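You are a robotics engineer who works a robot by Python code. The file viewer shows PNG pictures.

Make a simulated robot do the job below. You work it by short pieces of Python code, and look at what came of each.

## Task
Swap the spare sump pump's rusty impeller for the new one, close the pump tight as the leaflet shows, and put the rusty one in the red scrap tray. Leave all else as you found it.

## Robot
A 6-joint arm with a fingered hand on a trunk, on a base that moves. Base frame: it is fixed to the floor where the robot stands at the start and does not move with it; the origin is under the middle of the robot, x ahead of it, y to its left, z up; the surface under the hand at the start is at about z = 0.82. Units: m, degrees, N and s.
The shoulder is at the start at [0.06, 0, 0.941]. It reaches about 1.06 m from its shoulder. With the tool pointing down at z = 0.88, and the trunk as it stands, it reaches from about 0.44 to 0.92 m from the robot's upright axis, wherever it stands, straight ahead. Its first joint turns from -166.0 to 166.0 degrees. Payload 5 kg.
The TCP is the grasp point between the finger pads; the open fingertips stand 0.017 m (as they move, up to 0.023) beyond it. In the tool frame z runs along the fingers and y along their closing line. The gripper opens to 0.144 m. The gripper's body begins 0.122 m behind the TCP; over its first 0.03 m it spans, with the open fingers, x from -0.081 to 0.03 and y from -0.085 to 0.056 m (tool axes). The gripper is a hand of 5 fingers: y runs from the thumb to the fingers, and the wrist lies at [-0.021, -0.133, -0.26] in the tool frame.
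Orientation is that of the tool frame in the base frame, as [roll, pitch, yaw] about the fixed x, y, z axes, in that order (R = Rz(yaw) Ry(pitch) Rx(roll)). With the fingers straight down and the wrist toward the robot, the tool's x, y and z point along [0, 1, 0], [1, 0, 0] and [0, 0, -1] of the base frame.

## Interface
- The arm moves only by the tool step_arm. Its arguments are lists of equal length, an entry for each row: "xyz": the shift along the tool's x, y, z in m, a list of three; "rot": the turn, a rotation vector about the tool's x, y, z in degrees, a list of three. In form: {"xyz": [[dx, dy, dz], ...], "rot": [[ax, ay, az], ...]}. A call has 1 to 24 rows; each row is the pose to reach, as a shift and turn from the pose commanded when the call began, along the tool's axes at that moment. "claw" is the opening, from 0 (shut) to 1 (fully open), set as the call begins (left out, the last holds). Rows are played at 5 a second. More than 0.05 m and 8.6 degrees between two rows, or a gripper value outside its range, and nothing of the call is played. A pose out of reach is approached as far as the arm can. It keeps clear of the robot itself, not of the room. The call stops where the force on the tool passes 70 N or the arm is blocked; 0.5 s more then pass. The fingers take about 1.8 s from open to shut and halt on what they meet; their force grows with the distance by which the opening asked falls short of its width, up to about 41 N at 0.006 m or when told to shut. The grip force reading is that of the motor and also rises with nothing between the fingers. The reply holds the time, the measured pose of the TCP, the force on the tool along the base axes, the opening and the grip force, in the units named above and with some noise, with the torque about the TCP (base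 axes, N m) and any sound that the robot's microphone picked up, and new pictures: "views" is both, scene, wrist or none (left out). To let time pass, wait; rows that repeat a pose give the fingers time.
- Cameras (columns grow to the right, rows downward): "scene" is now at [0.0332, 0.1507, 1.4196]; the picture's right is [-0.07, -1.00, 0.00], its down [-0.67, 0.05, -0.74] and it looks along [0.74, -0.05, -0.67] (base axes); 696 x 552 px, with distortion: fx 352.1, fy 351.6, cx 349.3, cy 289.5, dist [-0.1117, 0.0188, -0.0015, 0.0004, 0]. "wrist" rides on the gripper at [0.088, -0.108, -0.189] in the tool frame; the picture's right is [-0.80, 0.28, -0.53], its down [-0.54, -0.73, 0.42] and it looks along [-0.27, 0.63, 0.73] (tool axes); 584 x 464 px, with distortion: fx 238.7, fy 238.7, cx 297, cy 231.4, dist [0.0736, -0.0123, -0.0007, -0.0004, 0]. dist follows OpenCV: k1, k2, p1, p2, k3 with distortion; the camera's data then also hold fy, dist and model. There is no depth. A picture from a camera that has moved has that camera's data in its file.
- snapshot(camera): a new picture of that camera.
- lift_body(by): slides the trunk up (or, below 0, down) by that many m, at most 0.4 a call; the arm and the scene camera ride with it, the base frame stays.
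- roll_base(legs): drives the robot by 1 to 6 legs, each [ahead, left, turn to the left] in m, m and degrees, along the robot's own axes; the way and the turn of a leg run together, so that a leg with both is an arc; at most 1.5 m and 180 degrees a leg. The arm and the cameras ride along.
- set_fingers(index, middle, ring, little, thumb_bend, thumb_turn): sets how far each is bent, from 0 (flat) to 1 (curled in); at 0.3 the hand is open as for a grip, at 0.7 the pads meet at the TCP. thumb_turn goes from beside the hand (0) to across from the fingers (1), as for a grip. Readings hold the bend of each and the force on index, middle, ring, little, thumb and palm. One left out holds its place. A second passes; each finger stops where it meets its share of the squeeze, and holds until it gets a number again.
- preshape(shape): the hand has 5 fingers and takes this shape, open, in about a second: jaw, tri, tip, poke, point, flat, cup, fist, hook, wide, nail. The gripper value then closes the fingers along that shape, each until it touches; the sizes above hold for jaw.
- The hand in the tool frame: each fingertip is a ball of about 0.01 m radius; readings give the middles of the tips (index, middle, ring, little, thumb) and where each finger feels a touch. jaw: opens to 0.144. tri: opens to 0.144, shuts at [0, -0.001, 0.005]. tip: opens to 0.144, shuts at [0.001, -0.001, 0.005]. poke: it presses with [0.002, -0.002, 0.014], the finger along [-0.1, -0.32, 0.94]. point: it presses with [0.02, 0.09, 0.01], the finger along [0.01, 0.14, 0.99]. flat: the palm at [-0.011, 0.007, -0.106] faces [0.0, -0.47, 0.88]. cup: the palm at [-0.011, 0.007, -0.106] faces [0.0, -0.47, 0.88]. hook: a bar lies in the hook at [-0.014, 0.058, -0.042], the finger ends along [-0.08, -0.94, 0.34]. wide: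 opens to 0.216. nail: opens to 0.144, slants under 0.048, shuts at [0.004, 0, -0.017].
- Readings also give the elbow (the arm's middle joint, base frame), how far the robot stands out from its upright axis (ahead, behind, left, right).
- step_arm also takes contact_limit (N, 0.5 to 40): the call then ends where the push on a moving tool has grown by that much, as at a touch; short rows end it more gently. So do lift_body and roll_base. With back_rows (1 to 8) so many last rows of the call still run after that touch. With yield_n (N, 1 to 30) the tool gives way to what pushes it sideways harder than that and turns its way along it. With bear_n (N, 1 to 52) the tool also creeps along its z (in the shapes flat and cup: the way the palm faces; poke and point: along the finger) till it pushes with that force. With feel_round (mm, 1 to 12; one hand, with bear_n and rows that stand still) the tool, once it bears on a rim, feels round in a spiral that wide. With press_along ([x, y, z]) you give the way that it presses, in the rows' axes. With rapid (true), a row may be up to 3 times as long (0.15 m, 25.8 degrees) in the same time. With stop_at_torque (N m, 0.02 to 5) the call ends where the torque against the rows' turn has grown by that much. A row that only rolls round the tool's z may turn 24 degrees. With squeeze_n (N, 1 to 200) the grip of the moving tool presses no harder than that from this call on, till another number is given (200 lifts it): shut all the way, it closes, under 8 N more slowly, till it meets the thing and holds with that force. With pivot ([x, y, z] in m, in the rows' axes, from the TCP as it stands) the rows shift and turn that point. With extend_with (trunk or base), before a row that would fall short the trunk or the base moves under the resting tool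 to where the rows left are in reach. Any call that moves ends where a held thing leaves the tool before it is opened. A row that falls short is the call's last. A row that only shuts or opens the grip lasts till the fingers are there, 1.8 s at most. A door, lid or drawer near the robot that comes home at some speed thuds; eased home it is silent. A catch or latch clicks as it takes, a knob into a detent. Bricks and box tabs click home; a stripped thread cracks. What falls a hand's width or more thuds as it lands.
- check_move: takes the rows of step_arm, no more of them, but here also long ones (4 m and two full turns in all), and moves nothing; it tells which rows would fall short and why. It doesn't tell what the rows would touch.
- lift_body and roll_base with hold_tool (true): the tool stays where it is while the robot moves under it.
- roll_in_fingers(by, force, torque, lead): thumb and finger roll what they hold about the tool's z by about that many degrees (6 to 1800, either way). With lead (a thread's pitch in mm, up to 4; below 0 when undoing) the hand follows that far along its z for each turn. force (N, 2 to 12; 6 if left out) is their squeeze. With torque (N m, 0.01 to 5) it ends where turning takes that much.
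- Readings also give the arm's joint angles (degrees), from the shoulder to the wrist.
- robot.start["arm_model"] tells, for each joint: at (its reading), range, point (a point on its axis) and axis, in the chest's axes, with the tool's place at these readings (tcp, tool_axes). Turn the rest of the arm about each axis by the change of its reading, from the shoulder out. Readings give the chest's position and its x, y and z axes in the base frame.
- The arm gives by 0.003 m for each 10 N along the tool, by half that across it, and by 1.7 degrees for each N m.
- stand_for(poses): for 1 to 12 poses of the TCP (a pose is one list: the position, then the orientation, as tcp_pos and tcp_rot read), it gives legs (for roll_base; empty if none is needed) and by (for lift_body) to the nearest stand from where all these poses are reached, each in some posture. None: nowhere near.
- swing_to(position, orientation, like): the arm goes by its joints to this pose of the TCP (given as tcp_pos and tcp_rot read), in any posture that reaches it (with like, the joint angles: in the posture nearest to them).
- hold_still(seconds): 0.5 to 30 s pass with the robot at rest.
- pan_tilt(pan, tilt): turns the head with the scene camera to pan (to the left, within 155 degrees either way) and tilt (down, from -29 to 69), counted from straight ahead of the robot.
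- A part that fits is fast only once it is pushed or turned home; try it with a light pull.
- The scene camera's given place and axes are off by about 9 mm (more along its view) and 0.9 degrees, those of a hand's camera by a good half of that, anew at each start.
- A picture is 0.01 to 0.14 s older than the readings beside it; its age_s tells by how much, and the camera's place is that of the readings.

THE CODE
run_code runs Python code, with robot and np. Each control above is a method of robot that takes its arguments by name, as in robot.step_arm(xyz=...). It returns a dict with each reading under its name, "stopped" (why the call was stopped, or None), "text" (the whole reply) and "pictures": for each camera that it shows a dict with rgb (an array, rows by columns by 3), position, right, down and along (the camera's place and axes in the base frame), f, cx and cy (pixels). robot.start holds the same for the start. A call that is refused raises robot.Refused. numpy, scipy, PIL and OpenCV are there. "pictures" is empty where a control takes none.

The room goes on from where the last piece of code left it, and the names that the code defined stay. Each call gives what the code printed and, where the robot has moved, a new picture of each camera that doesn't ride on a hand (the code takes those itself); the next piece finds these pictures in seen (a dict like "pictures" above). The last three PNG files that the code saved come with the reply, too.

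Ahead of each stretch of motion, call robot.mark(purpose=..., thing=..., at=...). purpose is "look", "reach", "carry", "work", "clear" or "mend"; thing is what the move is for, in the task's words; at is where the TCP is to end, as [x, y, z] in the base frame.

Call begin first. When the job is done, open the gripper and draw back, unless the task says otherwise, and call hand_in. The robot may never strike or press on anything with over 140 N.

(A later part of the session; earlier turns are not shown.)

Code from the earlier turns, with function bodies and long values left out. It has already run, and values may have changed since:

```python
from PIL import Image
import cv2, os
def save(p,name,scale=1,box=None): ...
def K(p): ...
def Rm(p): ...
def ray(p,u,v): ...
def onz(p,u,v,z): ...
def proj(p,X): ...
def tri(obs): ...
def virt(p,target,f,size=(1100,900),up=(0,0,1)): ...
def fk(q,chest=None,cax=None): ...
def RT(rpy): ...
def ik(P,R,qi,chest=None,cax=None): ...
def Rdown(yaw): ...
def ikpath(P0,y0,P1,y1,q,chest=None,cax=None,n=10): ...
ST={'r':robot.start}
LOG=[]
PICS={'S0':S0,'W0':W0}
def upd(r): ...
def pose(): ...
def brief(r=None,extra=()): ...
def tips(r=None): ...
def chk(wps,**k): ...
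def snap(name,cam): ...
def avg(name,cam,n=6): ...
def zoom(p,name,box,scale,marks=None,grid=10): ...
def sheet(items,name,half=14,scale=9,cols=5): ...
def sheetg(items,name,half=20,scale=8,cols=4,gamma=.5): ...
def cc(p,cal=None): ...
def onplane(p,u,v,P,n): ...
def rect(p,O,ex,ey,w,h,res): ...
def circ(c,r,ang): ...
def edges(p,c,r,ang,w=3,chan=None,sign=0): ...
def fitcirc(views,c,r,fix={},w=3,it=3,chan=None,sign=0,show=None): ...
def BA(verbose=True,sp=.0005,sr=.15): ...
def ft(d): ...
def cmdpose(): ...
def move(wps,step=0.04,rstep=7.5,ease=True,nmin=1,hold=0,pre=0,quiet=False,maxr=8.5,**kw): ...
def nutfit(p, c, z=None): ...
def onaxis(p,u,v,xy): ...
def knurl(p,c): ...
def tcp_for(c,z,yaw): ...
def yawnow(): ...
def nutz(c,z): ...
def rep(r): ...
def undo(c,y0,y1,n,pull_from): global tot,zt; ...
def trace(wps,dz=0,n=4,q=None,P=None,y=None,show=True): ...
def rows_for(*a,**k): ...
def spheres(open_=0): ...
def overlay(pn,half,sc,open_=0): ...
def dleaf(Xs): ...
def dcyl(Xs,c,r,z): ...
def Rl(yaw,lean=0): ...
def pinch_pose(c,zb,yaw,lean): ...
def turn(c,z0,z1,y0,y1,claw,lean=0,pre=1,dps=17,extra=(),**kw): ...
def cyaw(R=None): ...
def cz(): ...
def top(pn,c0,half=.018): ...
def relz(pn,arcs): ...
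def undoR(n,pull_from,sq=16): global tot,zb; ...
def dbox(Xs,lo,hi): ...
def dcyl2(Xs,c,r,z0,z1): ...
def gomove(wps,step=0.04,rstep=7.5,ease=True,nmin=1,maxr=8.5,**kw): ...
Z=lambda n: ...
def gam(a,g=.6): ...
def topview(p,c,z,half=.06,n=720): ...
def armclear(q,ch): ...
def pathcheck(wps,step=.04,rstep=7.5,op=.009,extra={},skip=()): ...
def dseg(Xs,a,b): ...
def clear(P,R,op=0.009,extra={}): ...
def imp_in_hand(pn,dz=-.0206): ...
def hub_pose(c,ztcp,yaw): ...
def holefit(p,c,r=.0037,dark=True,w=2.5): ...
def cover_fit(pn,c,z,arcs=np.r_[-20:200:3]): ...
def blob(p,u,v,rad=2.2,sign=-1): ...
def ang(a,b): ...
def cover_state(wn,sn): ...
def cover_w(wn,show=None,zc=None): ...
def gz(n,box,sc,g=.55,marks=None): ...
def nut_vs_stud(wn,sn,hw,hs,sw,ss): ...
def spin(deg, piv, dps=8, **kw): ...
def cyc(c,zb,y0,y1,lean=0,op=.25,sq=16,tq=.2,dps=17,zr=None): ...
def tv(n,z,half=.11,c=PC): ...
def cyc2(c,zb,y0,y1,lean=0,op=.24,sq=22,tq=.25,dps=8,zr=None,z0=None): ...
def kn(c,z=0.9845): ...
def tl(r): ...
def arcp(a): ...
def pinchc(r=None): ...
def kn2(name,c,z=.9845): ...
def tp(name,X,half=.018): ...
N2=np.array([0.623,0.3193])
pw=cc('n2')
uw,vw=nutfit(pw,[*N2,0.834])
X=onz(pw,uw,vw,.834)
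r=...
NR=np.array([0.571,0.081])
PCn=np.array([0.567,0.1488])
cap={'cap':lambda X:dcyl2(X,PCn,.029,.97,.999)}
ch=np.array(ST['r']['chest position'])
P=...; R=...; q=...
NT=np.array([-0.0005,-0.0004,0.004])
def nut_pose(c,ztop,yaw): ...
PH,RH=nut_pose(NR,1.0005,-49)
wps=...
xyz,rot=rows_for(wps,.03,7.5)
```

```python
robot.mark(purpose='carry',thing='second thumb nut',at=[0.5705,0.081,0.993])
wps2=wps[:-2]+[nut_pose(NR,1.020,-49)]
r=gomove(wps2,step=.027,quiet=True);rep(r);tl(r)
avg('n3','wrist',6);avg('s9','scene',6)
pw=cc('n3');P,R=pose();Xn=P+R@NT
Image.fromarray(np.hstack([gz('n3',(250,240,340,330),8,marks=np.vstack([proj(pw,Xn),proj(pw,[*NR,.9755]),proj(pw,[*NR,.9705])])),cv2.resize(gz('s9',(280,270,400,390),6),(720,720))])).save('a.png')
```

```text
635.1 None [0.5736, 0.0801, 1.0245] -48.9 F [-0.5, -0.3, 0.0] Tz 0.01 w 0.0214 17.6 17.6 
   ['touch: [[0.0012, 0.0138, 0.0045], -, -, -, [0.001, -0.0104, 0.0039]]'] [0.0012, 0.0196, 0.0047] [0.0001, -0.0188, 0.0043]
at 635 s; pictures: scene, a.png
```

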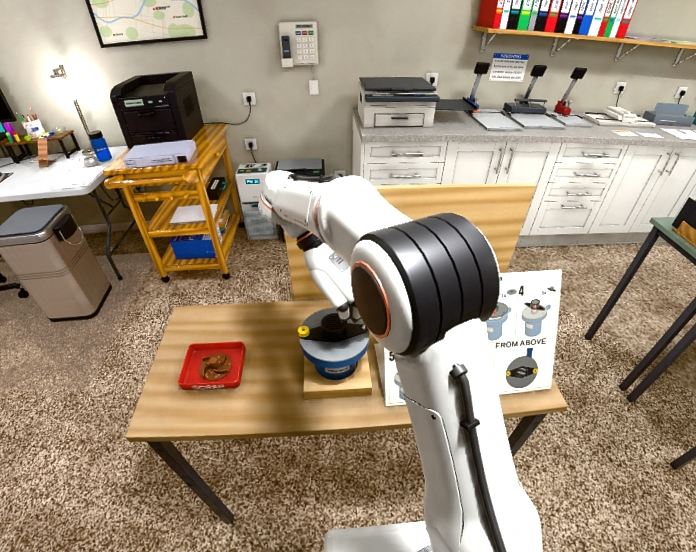

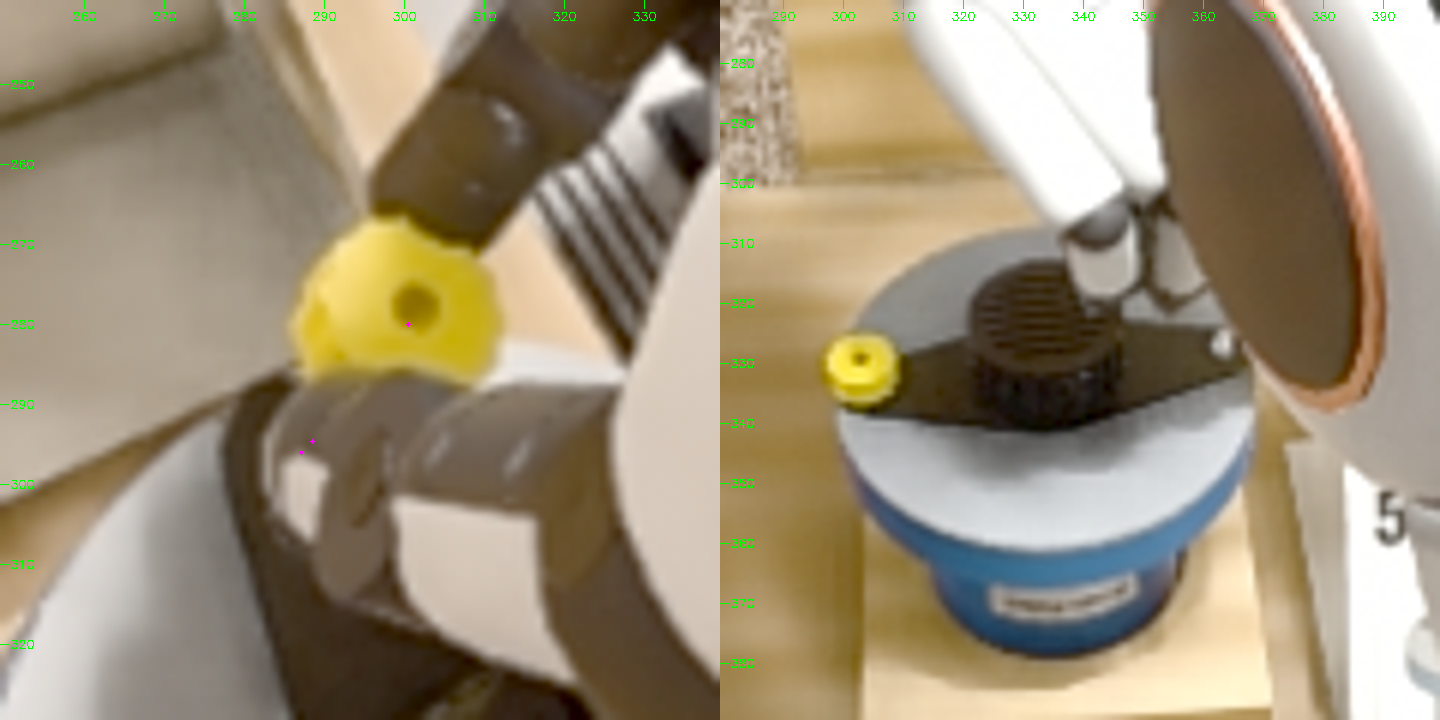

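```python
pw=cc('n3')
def tvw(n,z,c,half,N=800):
    p=cc(n);a=rect(p,np.array([c[0]+half,c[1]+half,z]),np.array([0,-1,0]),np.array([-1,0,0]),2*half,2*half,2*half/N)[:N,:N].copy();a=gam(a,.6)
    return a
def px(X,c,half,N=800): return (int(round((c[1]+half-X[1])/(2*half)*N)),int(round((c[0]+half-X[0])/(2*half)*N)))
ims=[]
for n in ('n3','k6','k1'):
    a=tvw(n,.9705,(0.567,0.148),.1,660)
    for X in (NR,(0.5638,0.2166)): cv2.circle(a,px(X,(0.567,0.148),.1,660),2,(255,0,255),-1)
    ims.append(a)
Image.fromarray(np.hstack(ims)).save('a.png')
Image.fromarray(gz('n3',(200,230,430,464),4)).save('b.png')
u,v=nutfit(pw,Xn);print(u,v,onz(pw,u,v,Xn[2]),Xn)
```

```text
301.57741827938213 277.76273635079144 [0.5719 0.0785 1.0205] [0.5741 0.0801 1.0205]
at 635 s; pictures: a.png, b.png
```

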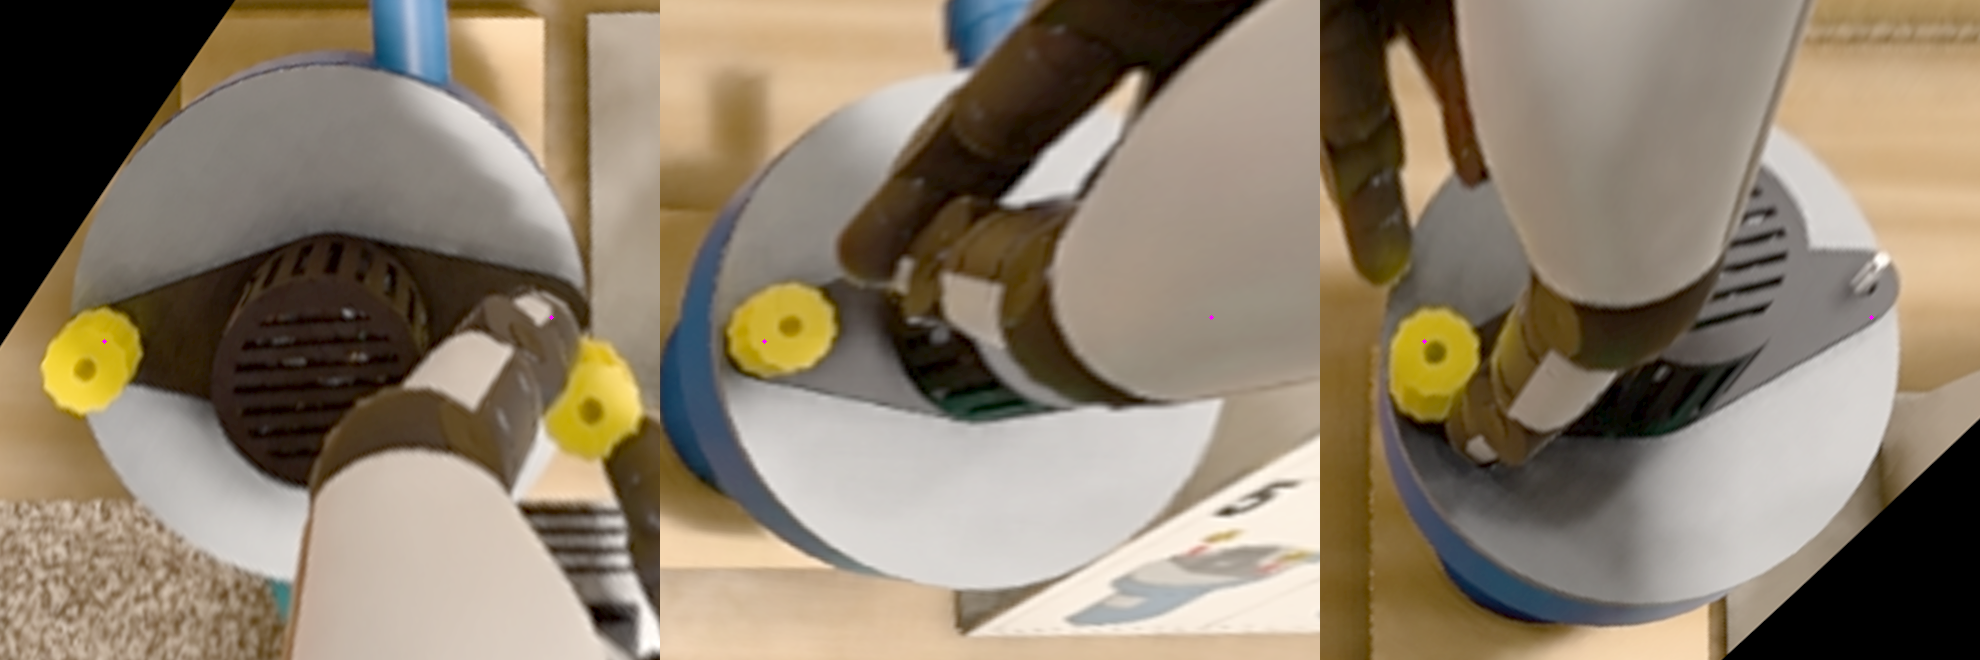

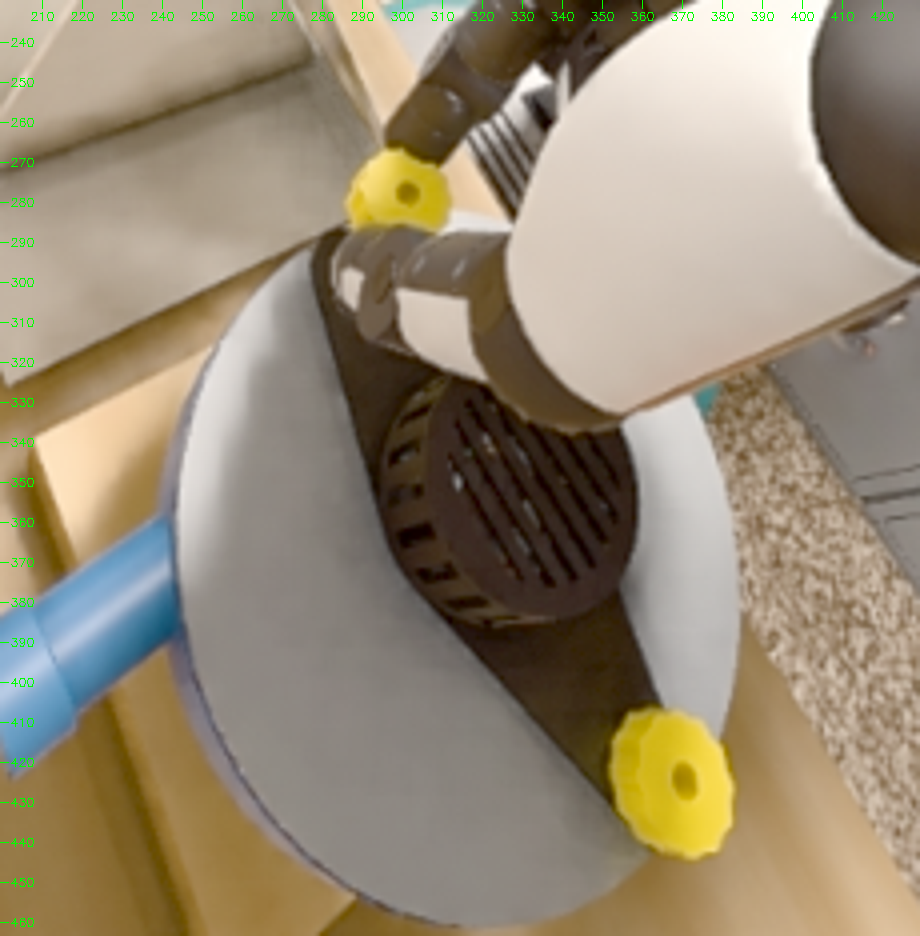

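```python
pw=cc('n3')
uL,vL=blob(pw,370.3,424.3,rad=3.2);L=onz(pw,uL,vL,.9845);print('left nut',L)
x,res=fitcirc([(pw,list(range(-70,70,4))+list(range(125,175,4))+list(range(225,250,3)))],[0.568,0.148,0.9675],0.078,fix={'z':0.9675},w=3,show='a.png');print('cover',x,res)
print('stud by cover',2*x[:2]-L[:2],np.linalg.norm(x[:2]-L[:2]))
x2,res=fitcirc([(pw,list(range(100,190,5)))],[0.567,0.149,0.999],0.029,fix={'z':0.999},w=2);print('cap',x2,res)
# bridge end + far edge
a=tvw('n3',.9705,(0.571,0.081),.03,900)
for rr_ in (0.0,0.0105):
    for X in circ(np.r_[2*x[:2]-L[:2],.9705],rr_,np.arange(0,360,10.)): cv2.circle(a,px(X,(0.571,0.081),.03,900),2,(255,0,255),-1)
b=tvw('k1',.9705,(0.581,0.082),.03,900)
for rr_ in (0.0,0.0105):
    for X in circ(np.r_[0.5805,0.083,.9705],rr_,np.arange(0,360,10.)): cv2.circle(b,px(X,(0.581,0.082),.03,900),2,(255,0,255),-1)
Image.fromarray(np.hstack([a,b])).save('b.png')
print(pw['position'],PICS['n3']['position'],pose()[0]+pose()[1]@[0.088,-0.108,-0.189],ST['r']['tcp_rot'],cmdpose()[0])
```

```text
left nut [0.5629 0.2162 0.9845]
cover [0.5672 0.1487 0.9675 0.0794] 0.18070762920290162
stud by cover [0.5715 0.0812] 0.06758854845676311
cap [0.5678 0.1472 0.999  0.0301] 0.09880260552437532
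[0.6934 0.118  1.226 ] [0.6841 0.117  1.2261] [0.6855 0.1166 1.2276] [179.9, -12.2, -48.9] [0.5702 0.0811 1.0243]
at 635 s; pictures: scene, a.png, b.png
```

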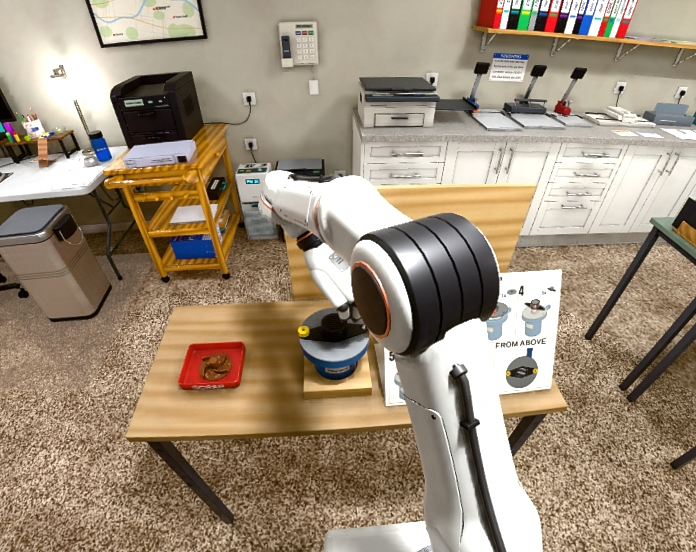

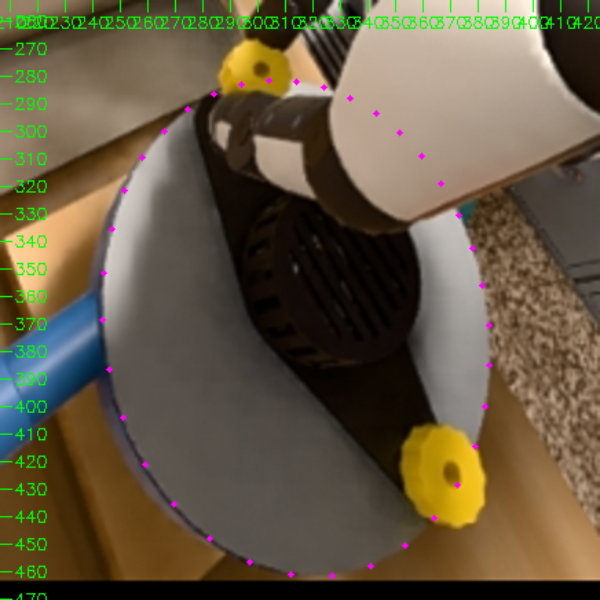

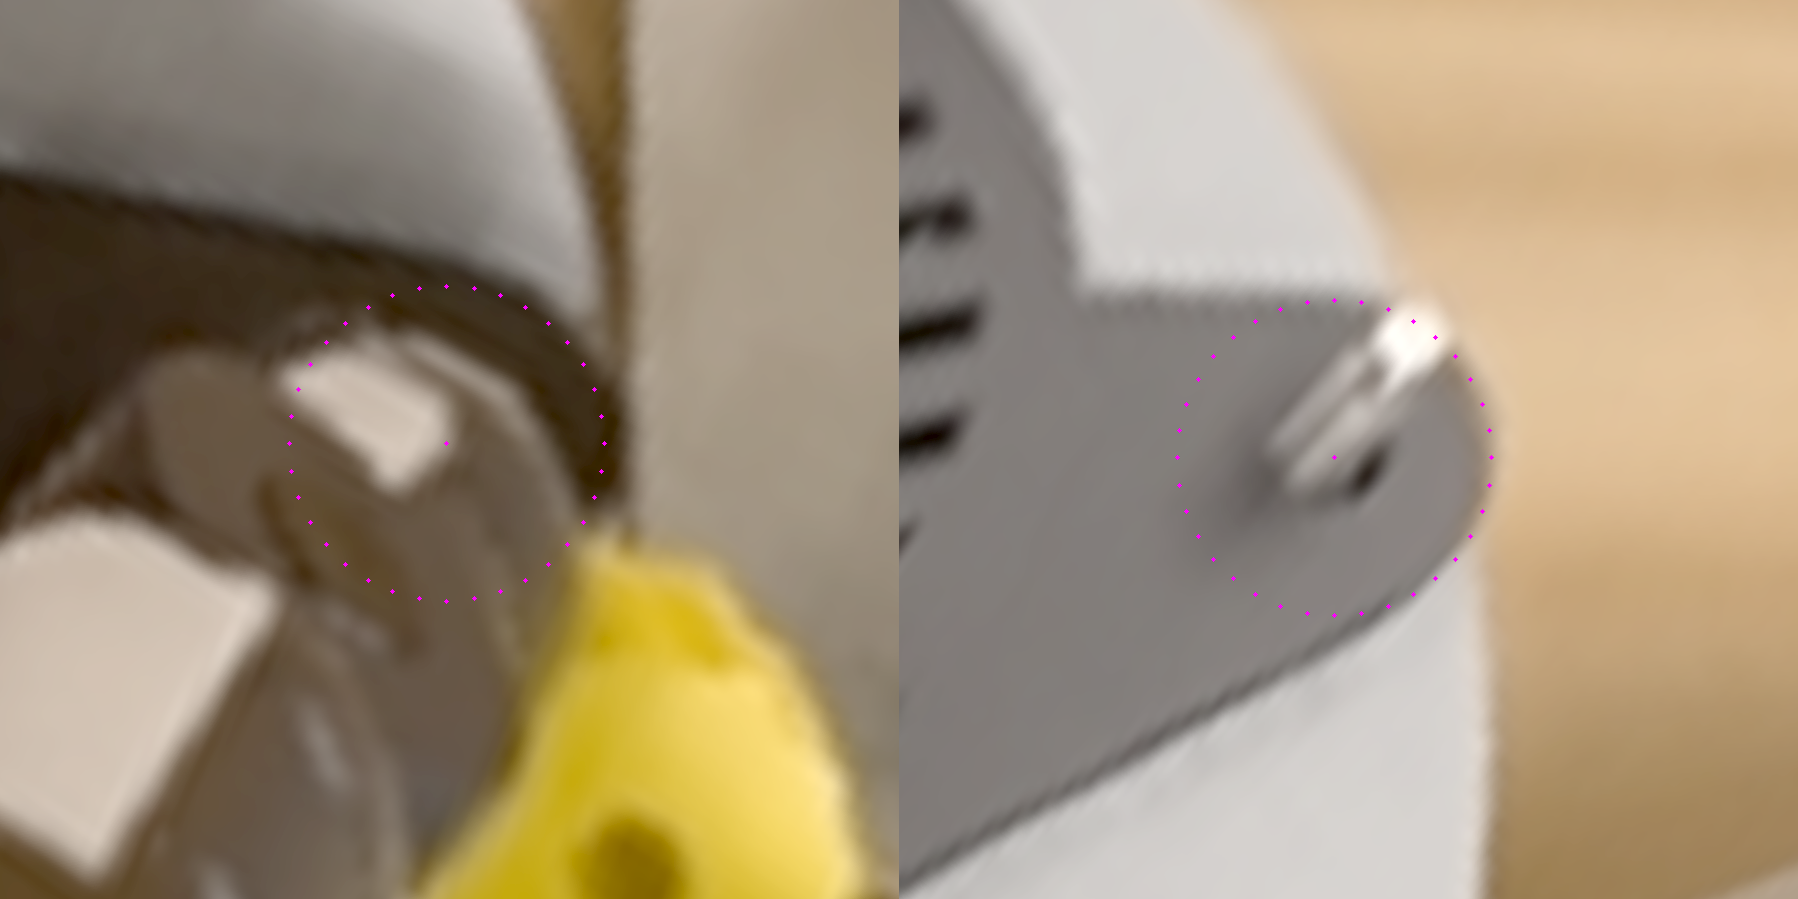

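```python
DZ=cc('n2')['position'][2]-0.834;print(DZ)
def rel(name):
    p=cc(name);zt=p['position'][2]-DZ
    u,v=blob(p,301.8,278,rad=2.8);N=onz(p,u,v,zt)
    x,res=fitcirc([(p,list(range(-70,70,4))+list(range(125,175,4)))],[0.5672,0.1487,0.9675],0.0794,fix={'z':0.9675,'r':0.0794},w=3)
    u0,v0=proj(p,[0.5629,0.2162,0.9845])[0]
    L=onz(p,*blob(p,u0,v0,rad=3.2),.9845) if v0<452 else None
    S=x[:2]+np.array([0.0046,-0.0679])
    print('nut',N,'px',round(u,1),round(v,1),'cover',x[:2],round(res,2),'left',L,'stud',S,'need',S-N[:2]);return S-N[:2],N
d,N=rel('n3')
P,R=cmdpose()
r=gomove([(P+[d[0],d[1],-0.012],R),(np.r_[P[:2]+d,0.997],R)],step=.01,quiet=True);rep(r)
avg('n4','wrist',6);d,N=rel('n4');print(cmdpose()[0])
Image.fromarray(gz('n4',(200,230,430,464),4)).save('a.png')
```

```text
0.20627359884727803
nut [0.5714 0.0783 1.0197] px 301.6 277.7 cover [0.5671 0.1487] 0.19 left [0.5629 0.2162 0.9845] stud [0.5717 0.0808] need [0.0003 0.0024]
636.9 None [0.5711, 0.0838, 0.9977] -48.8 F [-0.1, 0.8, 0.1] Tz 0.02 w 0.0214 17.7 17.6 
nut [0.5691 0.0812 0.9932] px 301.8 277.6 cover [0.5676 0.1485] 0.19 left [0.5633 0.216  0.9845] stud [0.5722 0.0806] need [ 0.003  -0.0006]
[0.5706 0.0836 0.9969]
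at 637 s; pictures: scene, a.png
```

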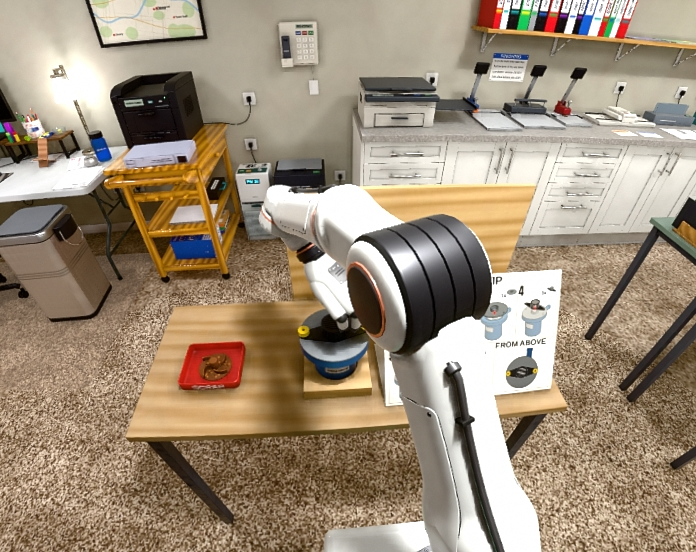

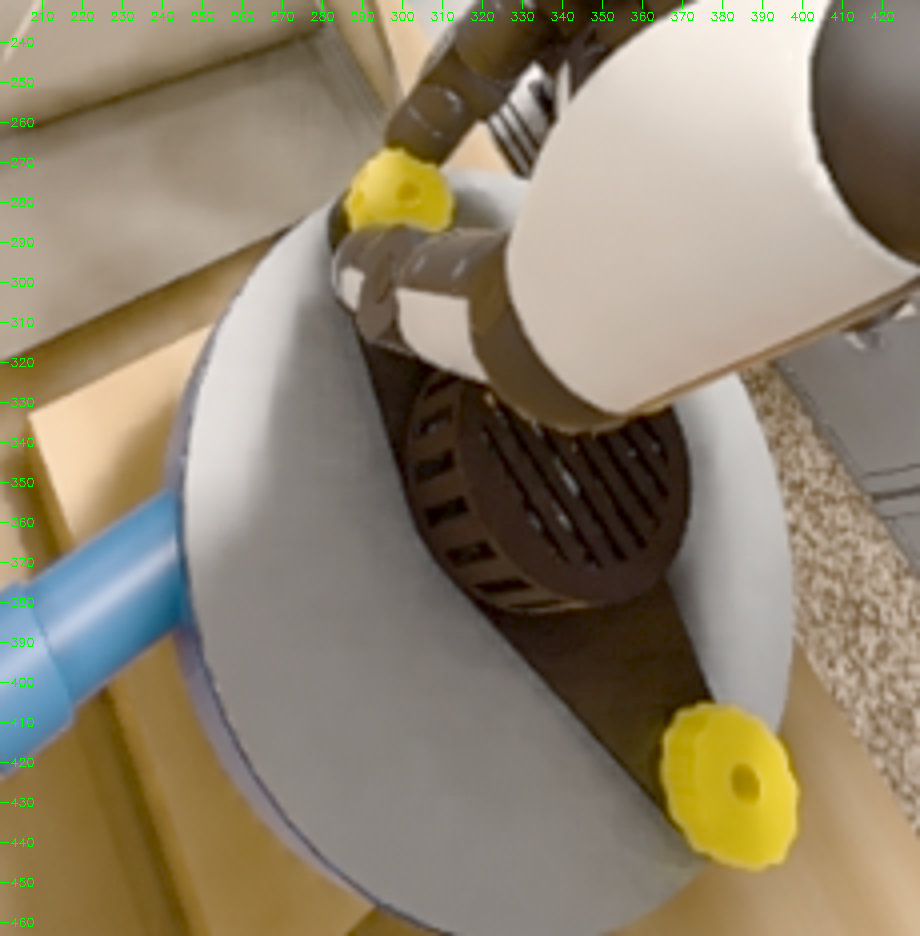

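```python
P,R=cmdpose()
wps=[(P+[0.0026,-0.0006,-0.001],R),(P+[0.0026,-0.0006,-0.0085],R)]
r=gomove(wps,step=.0013,contact_limit=2.5,quiet=True);rep(r);tl(r)
avg('n5','wrist',6);d,N=rel('n5');print(cmdpose()[0])
Image.fromarray(gz('n5',(250,230,350,330),7)).save('a.png')
```

```text
638.6 stopped in row 6: the force on the tool changed by as much as was asked; the commanded pose now lies on the row's line, as far along as the tool got [0.5727, 0.0817, 0.9949] -48.8 F [-1.1, 0.3, 2.0] Tz -0.01 w 0.0215 18.3 17.8 
   ['touch: [[0.0008, 0.0137, 0.0052], -, -, -, [0.001, -0.0101, 0.0038]]'] [0.0012, 0.0196, 0.0047] [0.0009, -0.0193, 0.0036]
nut [0.5728 0.0786 0.9912] px 301.7 277.3 cover [0.5682 0.1476] 0.18 left [0.5639 0.2152 0.9845] stud [0.5728 0.0797] need [0.0001 0.0011]
[0.5733 0.0829 0.9953]
at 639 s; pictures: scene, a.png
```

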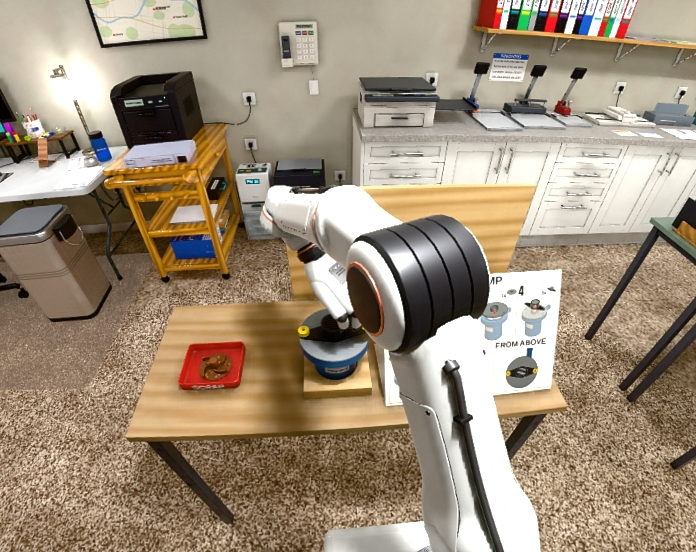

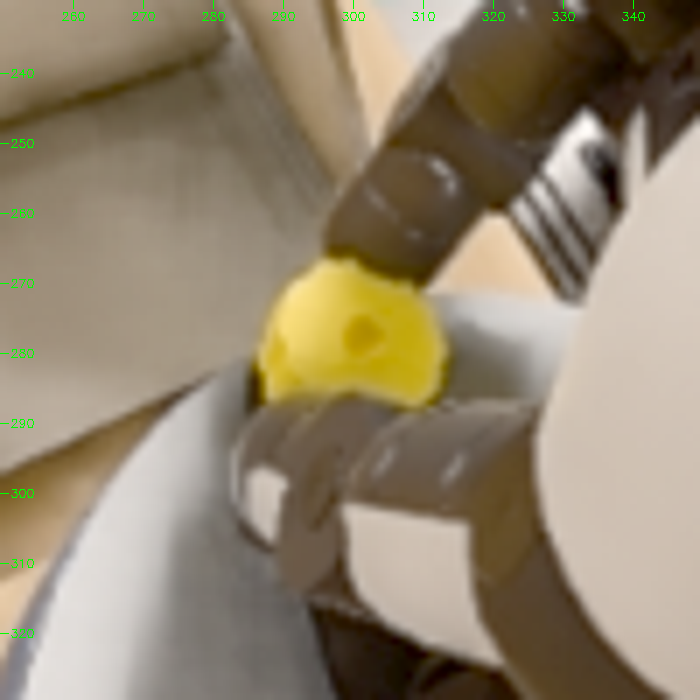

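```python
robot.mark(purpose='work',thing='second thumb nut',at=[0.572,0.082,0.992])
P,R=cmdpose();dn=(np.array([0,0,-1.])@R).tolist()
s=np.array([-0.0005,0.0011,0])@R
r=upd(robot.step_arm(xyz=[(s*a).tolist() for a in (.4,.8,1,1,1)],rot=[[0,0,0]]*5,bear_n=4,press_along=dn,views='none'));rep(r);tl(r)
avg('n6','wrist',6);d,N=rel('n6');print(cmdpose()[0])
Image.fromarray(gz('n6',(250,230,350,330),7)).save('a.png')
```

```text
639.8 None [0.5726, 0.0826, 0.9947] -48.8 F [-1.1, -2.4, 3.8] Tz 0.0 w 0.021 19.7 17.9 
   ['touch: [[0.0004, 0.0139, 0.0045], -, -, -, [0.0022, -0.0105, 0.0039]]'] [0.0012, 0.0196, 0.0047] [0.0021, -0.0192, 0.0035]
nut [0.5709 0.0795 0.9903] px 301.0 276.8 cover [0.5669 0.1485] 0.19 left [0.5626 0.2159 0.9845] stud [0.5715 0.0806] need [0.0006 0.0011]
[0.5725 0.0839 0.9933]
at 640 s; pictures: scene, a.png
```

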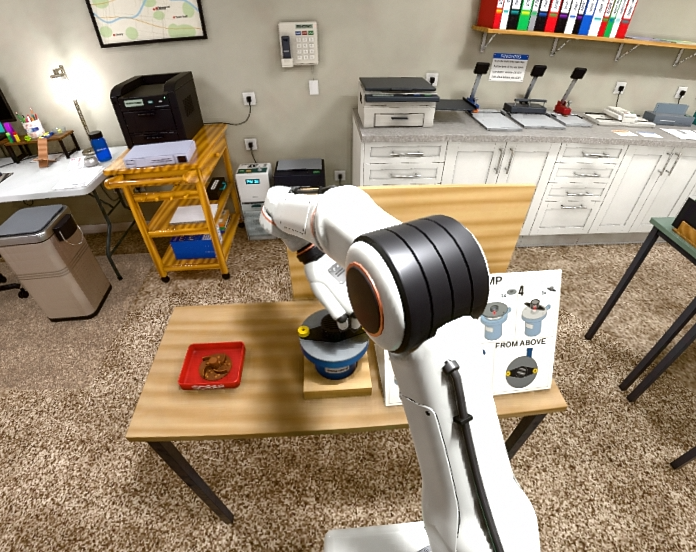

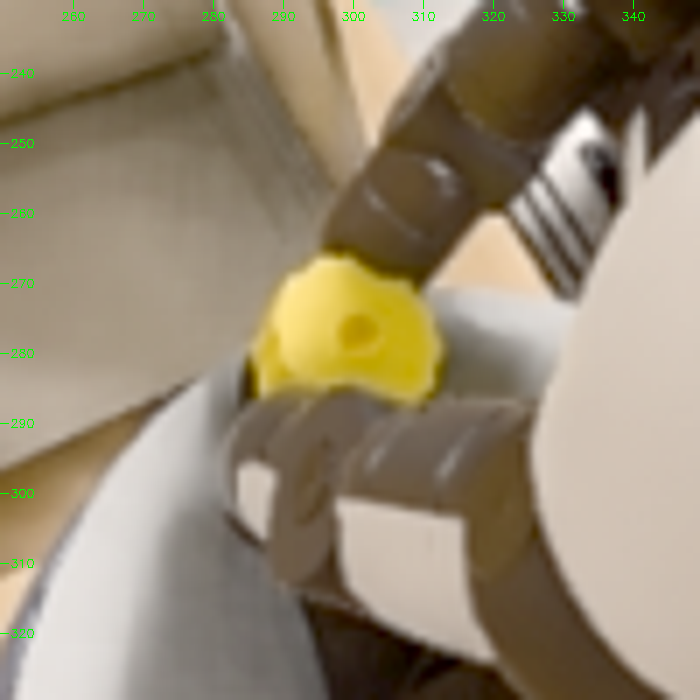

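```python
def yel(n,box=(278,258,322,296),sc=12):
    p=PICS[n];q=dict(p);a=zoom(q,None,box,sc,grid=0);return a
def sil(n):
    im=PICS[n]['rgb'].astype(float);y=(im[...,0]+im[...,1])/2-im[...,2];y=y/(im.sum(2)/3+20)
    box=(278,258,322,296);y=cv2.resize(y[box[1]:box[3],box[0]:box[2]],None,fx=12,fy=12,interpolation=cv2.INTER_CUBIC);return y
ims=[]
cs,_=cv2.findContours((sil('n2')>.75).astype(np.uint8),cv2.RETR_LIST,cv2.CHAIN_APPROX_NONE)
for n in ('n2','n3','n4','n5','n6','s0'):
    a=yel(n).copy();cv2.drawContours(a,cs,-1,(255,0,255),1);cv2.putText(a,n,(5,20),0,.7,(0,255,0),2);ims.append(a)
Image.fromarray(np.vstack([np.hstack(ims[:3]),np.hstack(ims[3:])])).save('a.png')
for n in ('M3','M4','M5','M6','M7'):
    p=cc(n);print(n,p['state']['t'],p['state']['tcp_pos'],p['position'])
```

```text
M3 462.2 [0.5629, 0.2128, 0.9973] [0.426  0.1587 1.1846]
M4 464.8 [0.5624, 0.214, 0.9924] [0.4246 0.1587 1.1785]
M5 468.2 [0.5614, 0.2163, 0.9908] [0.5461 0.3636 1.176 ]
M6 469.5 [0.5624, 0.2161, 0.9912] [0.5462 0.3649 1.1774]
M7 470.6 [0.5624, 0.2159, 0.9917] [0.5461 0.3646 1.1779]
at 640 s; pictures: a.png
```

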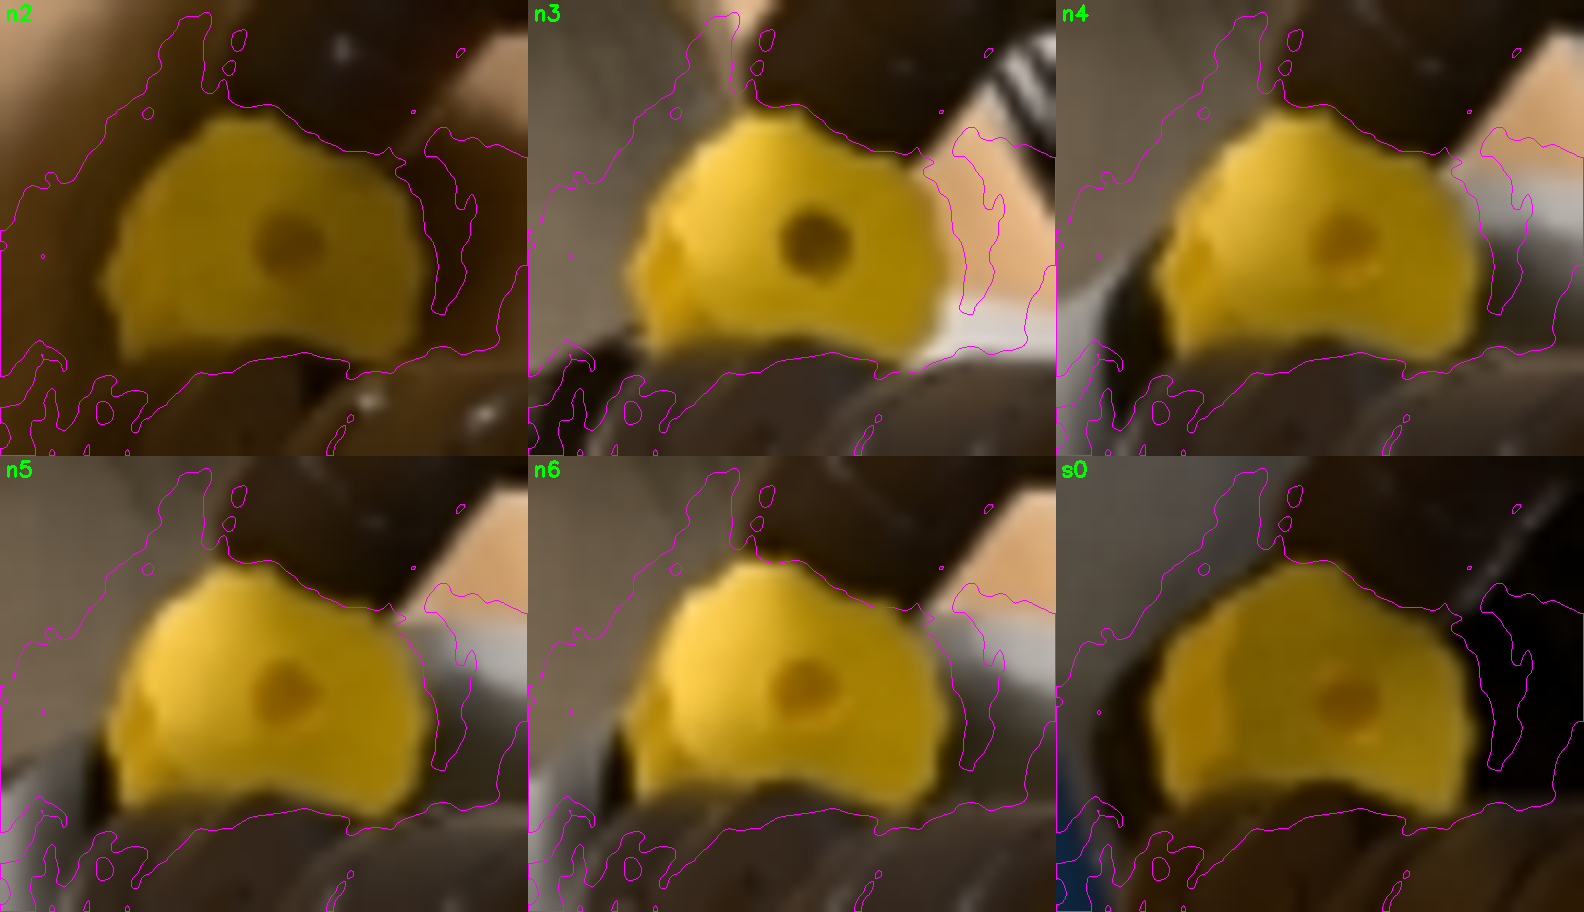

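```python
P,R=cmdpose();dn=(np.array([0,0,-1.])@R).tolist()
piv=np.array([0.0006,0.0005,0.0045])+np.array([0,-0.0004,0])@R
r=spin(-67,piv,dps=7,bear_n=4,press_along=dn);rep(r);tl(r);print(r['torque'],pinchc(),cmdpose()[0])
avg('n7','wrist',6)
Image.fromarray(np.hstack([gz('n7',(250,230,350,330),7),cv2.resize(gz('n7',(200,200,430,430),3),(700,700))])).save('a.png')
p=cc('n7');print('nut top z',p['position'][2]-DZ)
```

```text
642.4 None [0.5733, 0.0817, 0.9915] -116.0 F [-4.5, -3.1, 3.9] Tz 0.02 w 0.0214 20.5 17.6 
   ['touch: [[0.0011, 0.0134, 0.0046], -, -, -, [0.0024, -0.01, 0.0044]]'] [0.0013, 0.0221, 0.0048] [0.0012, -0.0186, 0.0043]
[0.03, 0.13, 0.02] [0.5708 0.0805 0.9873] [0.5754 0.0831 0.9899]
nut top z 0.9860609597601043
at 642 s; pictures: scene, a.png
```

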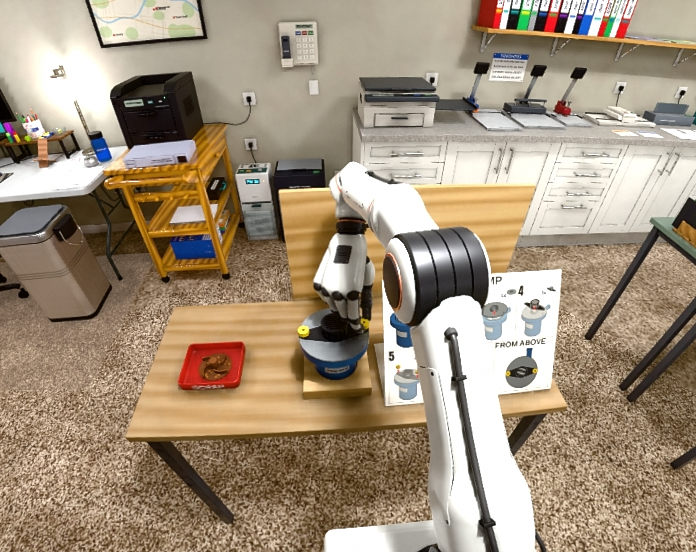

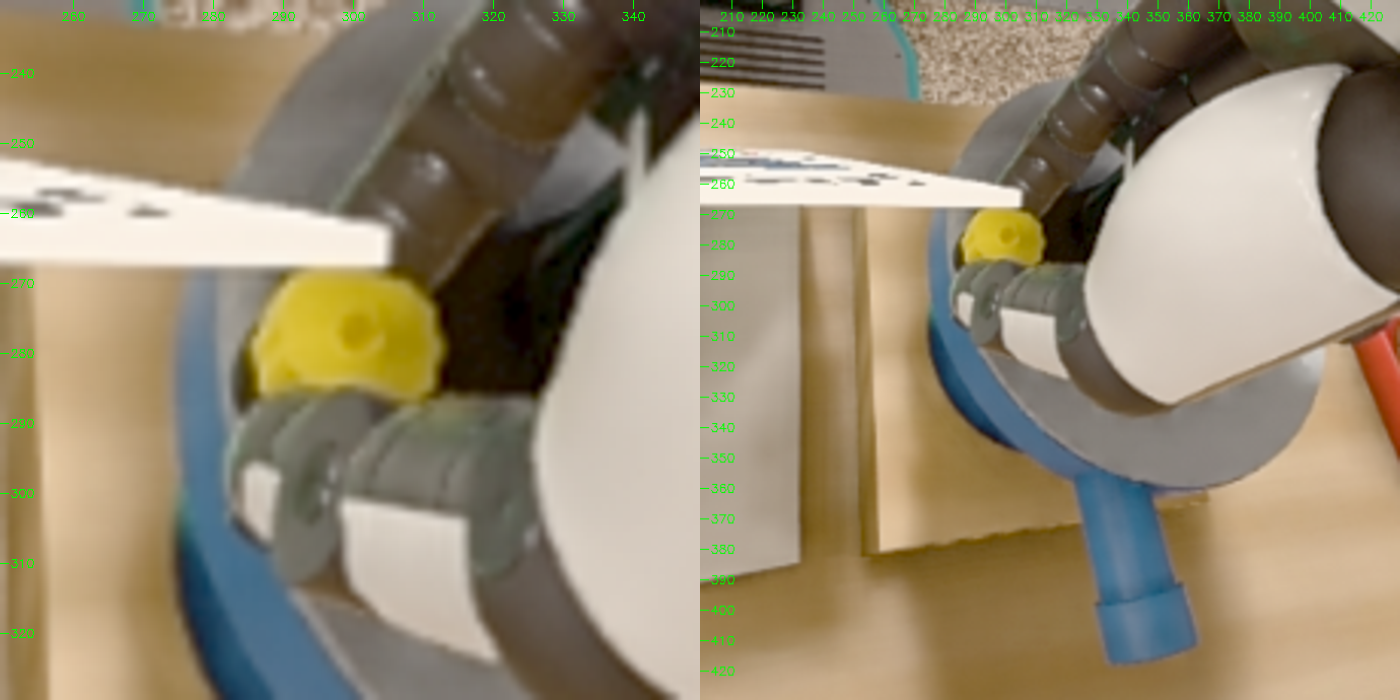

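```python
P,R=cmdpose()
r=gomove([(P+[-0.003,-0.002,0.0055],R)],step=.002,hold=2,quiet=True);rep(r);tl(r);print(r.get('mean force'),pinchc(),cmdpose()[0])
avg('n8','wrist',4);p=cc('n8');print('nut top z',p['position'][2]-DZ)
Image.fromarray(np.hstack([gz('n7',(260,240,340,320),8),gz('n8',(260,240,340,320),8)])).save('a.png')
```

```text
643.8 None [0.5731, 0.0803, 0.9932] -115.8 F [3.3, 0.7, -6.7] Tz -0.04 w 0.0206 15.4 17.9 
   ['touch: [[0.0002, 0.0131, 0.0048], -, -, -, [0.0008, -0.0107, 0.0041]]'] [0.001, 0.02, 0.0043] [-0.0006, -0.0188, 0.0044]
[2.68, 2.0, -6.57] [0.5721 0.0796 0.989 ] [0.572  0.0814 0.9955]
nut top z 0.9884509441686066
at 644 s; pictures: scene, a.png
```

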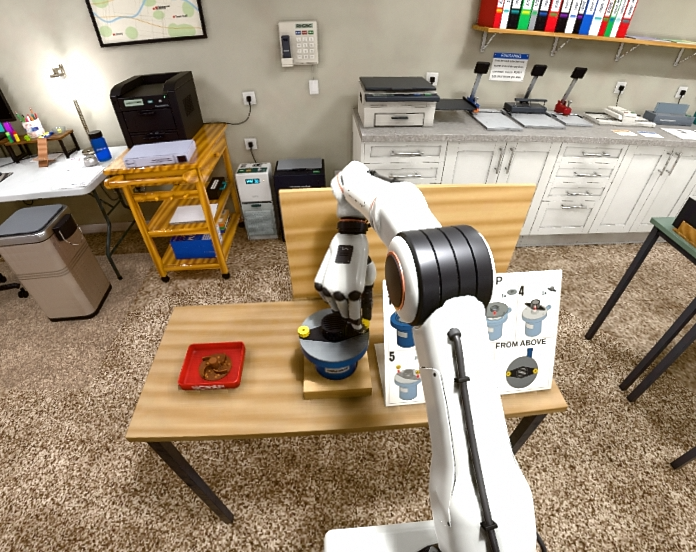

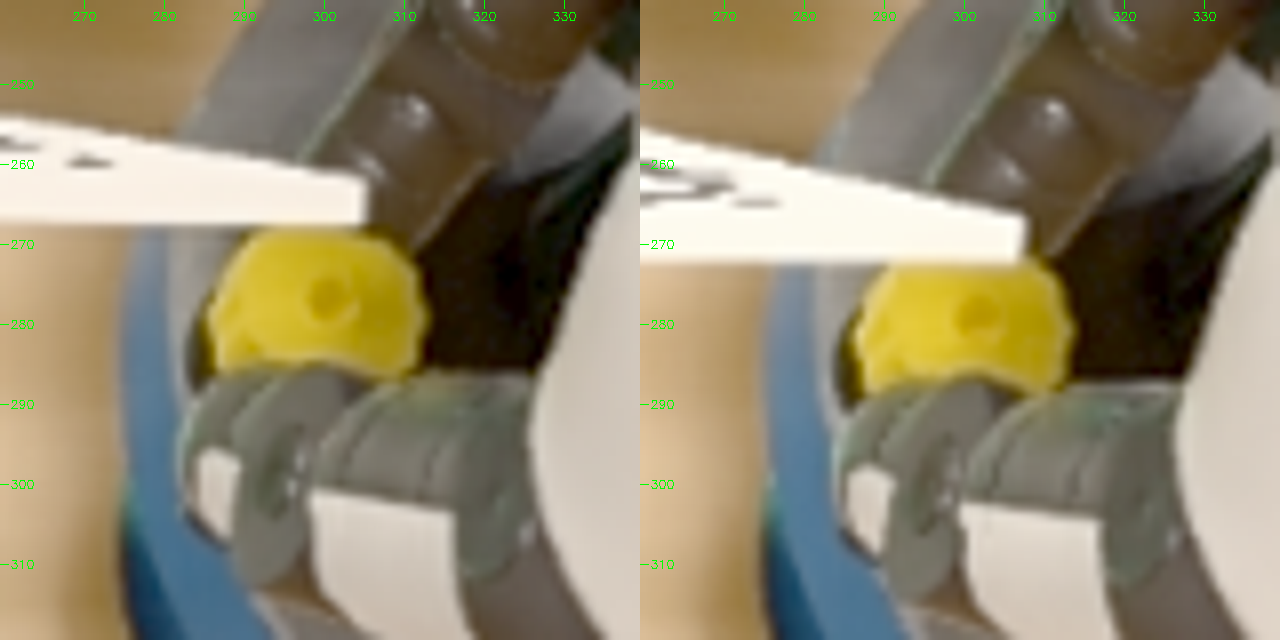

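```python
NR=np.array([0.5716,0.0801]);TOT=67
robot.mark(purpose='work',thing='second thumb nut',at=[0.572,0.081,0.989])
def cycR(zb,n,sq=18,dps=14,tq=.22,y0=-50,y1=-115,op=.26):
    global TOT
    for i in range(n):
        r=turn(NR,min(cz(),zb+.002),zb+.0004,cyaw(),y0,op,lean=12,dps=18);a=r
        p=cc(avg('tmp','wrist',2));u,v=blob(p,*proj(p,[*NR,zb+.0015])[0],rad=2.8);X=onz(p,u,v,0.9885-TOT/360*.001);kk=knurl(p,X)[12]
        if r['stopped'] or np.linalg.norm(r['force'])>3.5 or np.linalg.norm(X[:2]-NR)>.004: rep(r);tl(r);print('check',X);return r
        r=turn(NR,zb,zb,y0,y1,0,lean=12,dps=dps,squeeze_n=sq,stop_at_torque=tq);TOT+=y0-y1
        print(TOT,r['t'],'open F',a['force'],'z',a['tcp_pos'][2],'nut',X[:2].round(4),kk,'| F',r['force'],'Tz',r['torque'][2],'w',r['grip_width'],pinchc(),r['fingertips'][0][0],r['fingertips'][4][0],r['stopped'] or '')
        if r['stopped'] or np.linalg.norm(r['force'])>7 or r['torque'][2]>.11: tl(r);return r
    return r
r=cycR(0.9848,4)
avg('n9','wrist',3);Image.fromarray(np.hstack([gz('tmp',(260,240,340,320),8),gz('n9',(260,240,340,320),8)])).save('a.png')
```

```text
code82:7: RuntimeWarning: invalid value encountered in scalar divide
  u,v=(w*uu).sum()/w.sum(),(w*vv).sum()/w.sum()
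Traceback (most recent call last):
  File "code142", line 13, in <module>
    r=cycR(0.9848,4)
  File "code142", line 7, in cycR
    p=cc(avg('tmp','wrist',2));u,v=blob(p,*proj(p,[*NR,zb+.0015])[0],rad=2.8);X=onz(p,u,v,0.9885-TOT/360*.001);kk=knurl(p,X)[12]
                                   ~~~~^^^^^^^^^^^^^^^^^^^^^^^^^^^^^^^^^^^^^^
  File "code82", line 5, in blob
    uu,vv=np.meshgrid(np.arange(int(u)-8,int(u)+9),np.arange(int(v)-8,int(v)+9));d=np.hypot(uu-u,vv-v);I=im[vv,uu]
                                ~~~^^^
ValueError: cannot convert float NaN to integer
at 647 s; pictures: scene
```

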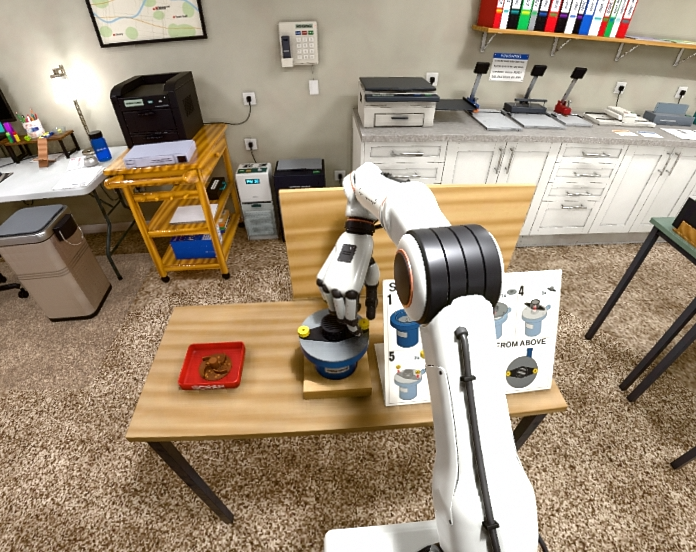

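```python
print(ST['r']['text'])
print(cmdpose()[0],cyaw())
avg('n9','wrist',3);avg('s10','scene',6)
Image.fromarray(np.hstack([gz('n8',(100,120,460,440),2),gz('n9',(100,120,460,440),2)])).save('a.png')
Image.fromarray(np.vstack([gz('s8',(280,250,590,430),4,g=1),gz('s10',(280,250,590,430),4,g=1)])).save('b.png')
```

```text
t: 646.9
tcp_pos: [0.5718, 0.08, 0.9908]
tcp_rot: [179.5, -12.4, -125.1]
force: [0.3, 0.2, 0.5]
torque: [0.01, -0.02, -0.03]
grip_width: 0.0395
finger_force: 0.0
shape: tip
bend: [0.59, 0.93, 0.95, 0.96, 0.59, 1.0]
finger forces: [0.0, 0.1, 0.1, 0.0, 0.0, 0.1]
fingertips: [[0.0009, 0.0284, 0.0052], [-0.0115, -0.0061, -0.0681], [-0.036, -0.0103, -0.0795], [-0.0515, -0.0115, -0.0883], [0.0002, -0.0299, 0.0045]]
joint angles: [-5.5, 41.6, 0.0, 66.2, -36.0, 137.6, 172.6]
elbow: [0.3251, 0.0258, 1.3311]
out of reach, approached as far as the arm can: row 3 (row 3: joint 6 at its end (1 is at the shoulder); short by 0.001 m and 17.0 degrees)
joints allow a turn about the tool's z of: [0.0, -30.0]
trunk travel left (down, up): [-0.5, 0.09]
robot x, y, heading: [0.0013, -0.0003, 0.0]
stands out: [0.791, 0.319, 0.319, 0.319]
chest position: [0.0008, 0.0016, 1.091]
chest axes: [[1.0, 0.0001, -0.0015], [-0.0001, 1.0, -0.0007], [0.0015, 0.0007, 1.0]]
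head pan, tilt: [-4.1, 42.1]
[0.5719 0.0808 0.9913] 234.74716882074327
at 647 s; pictures: scene, a.png, b.png
```

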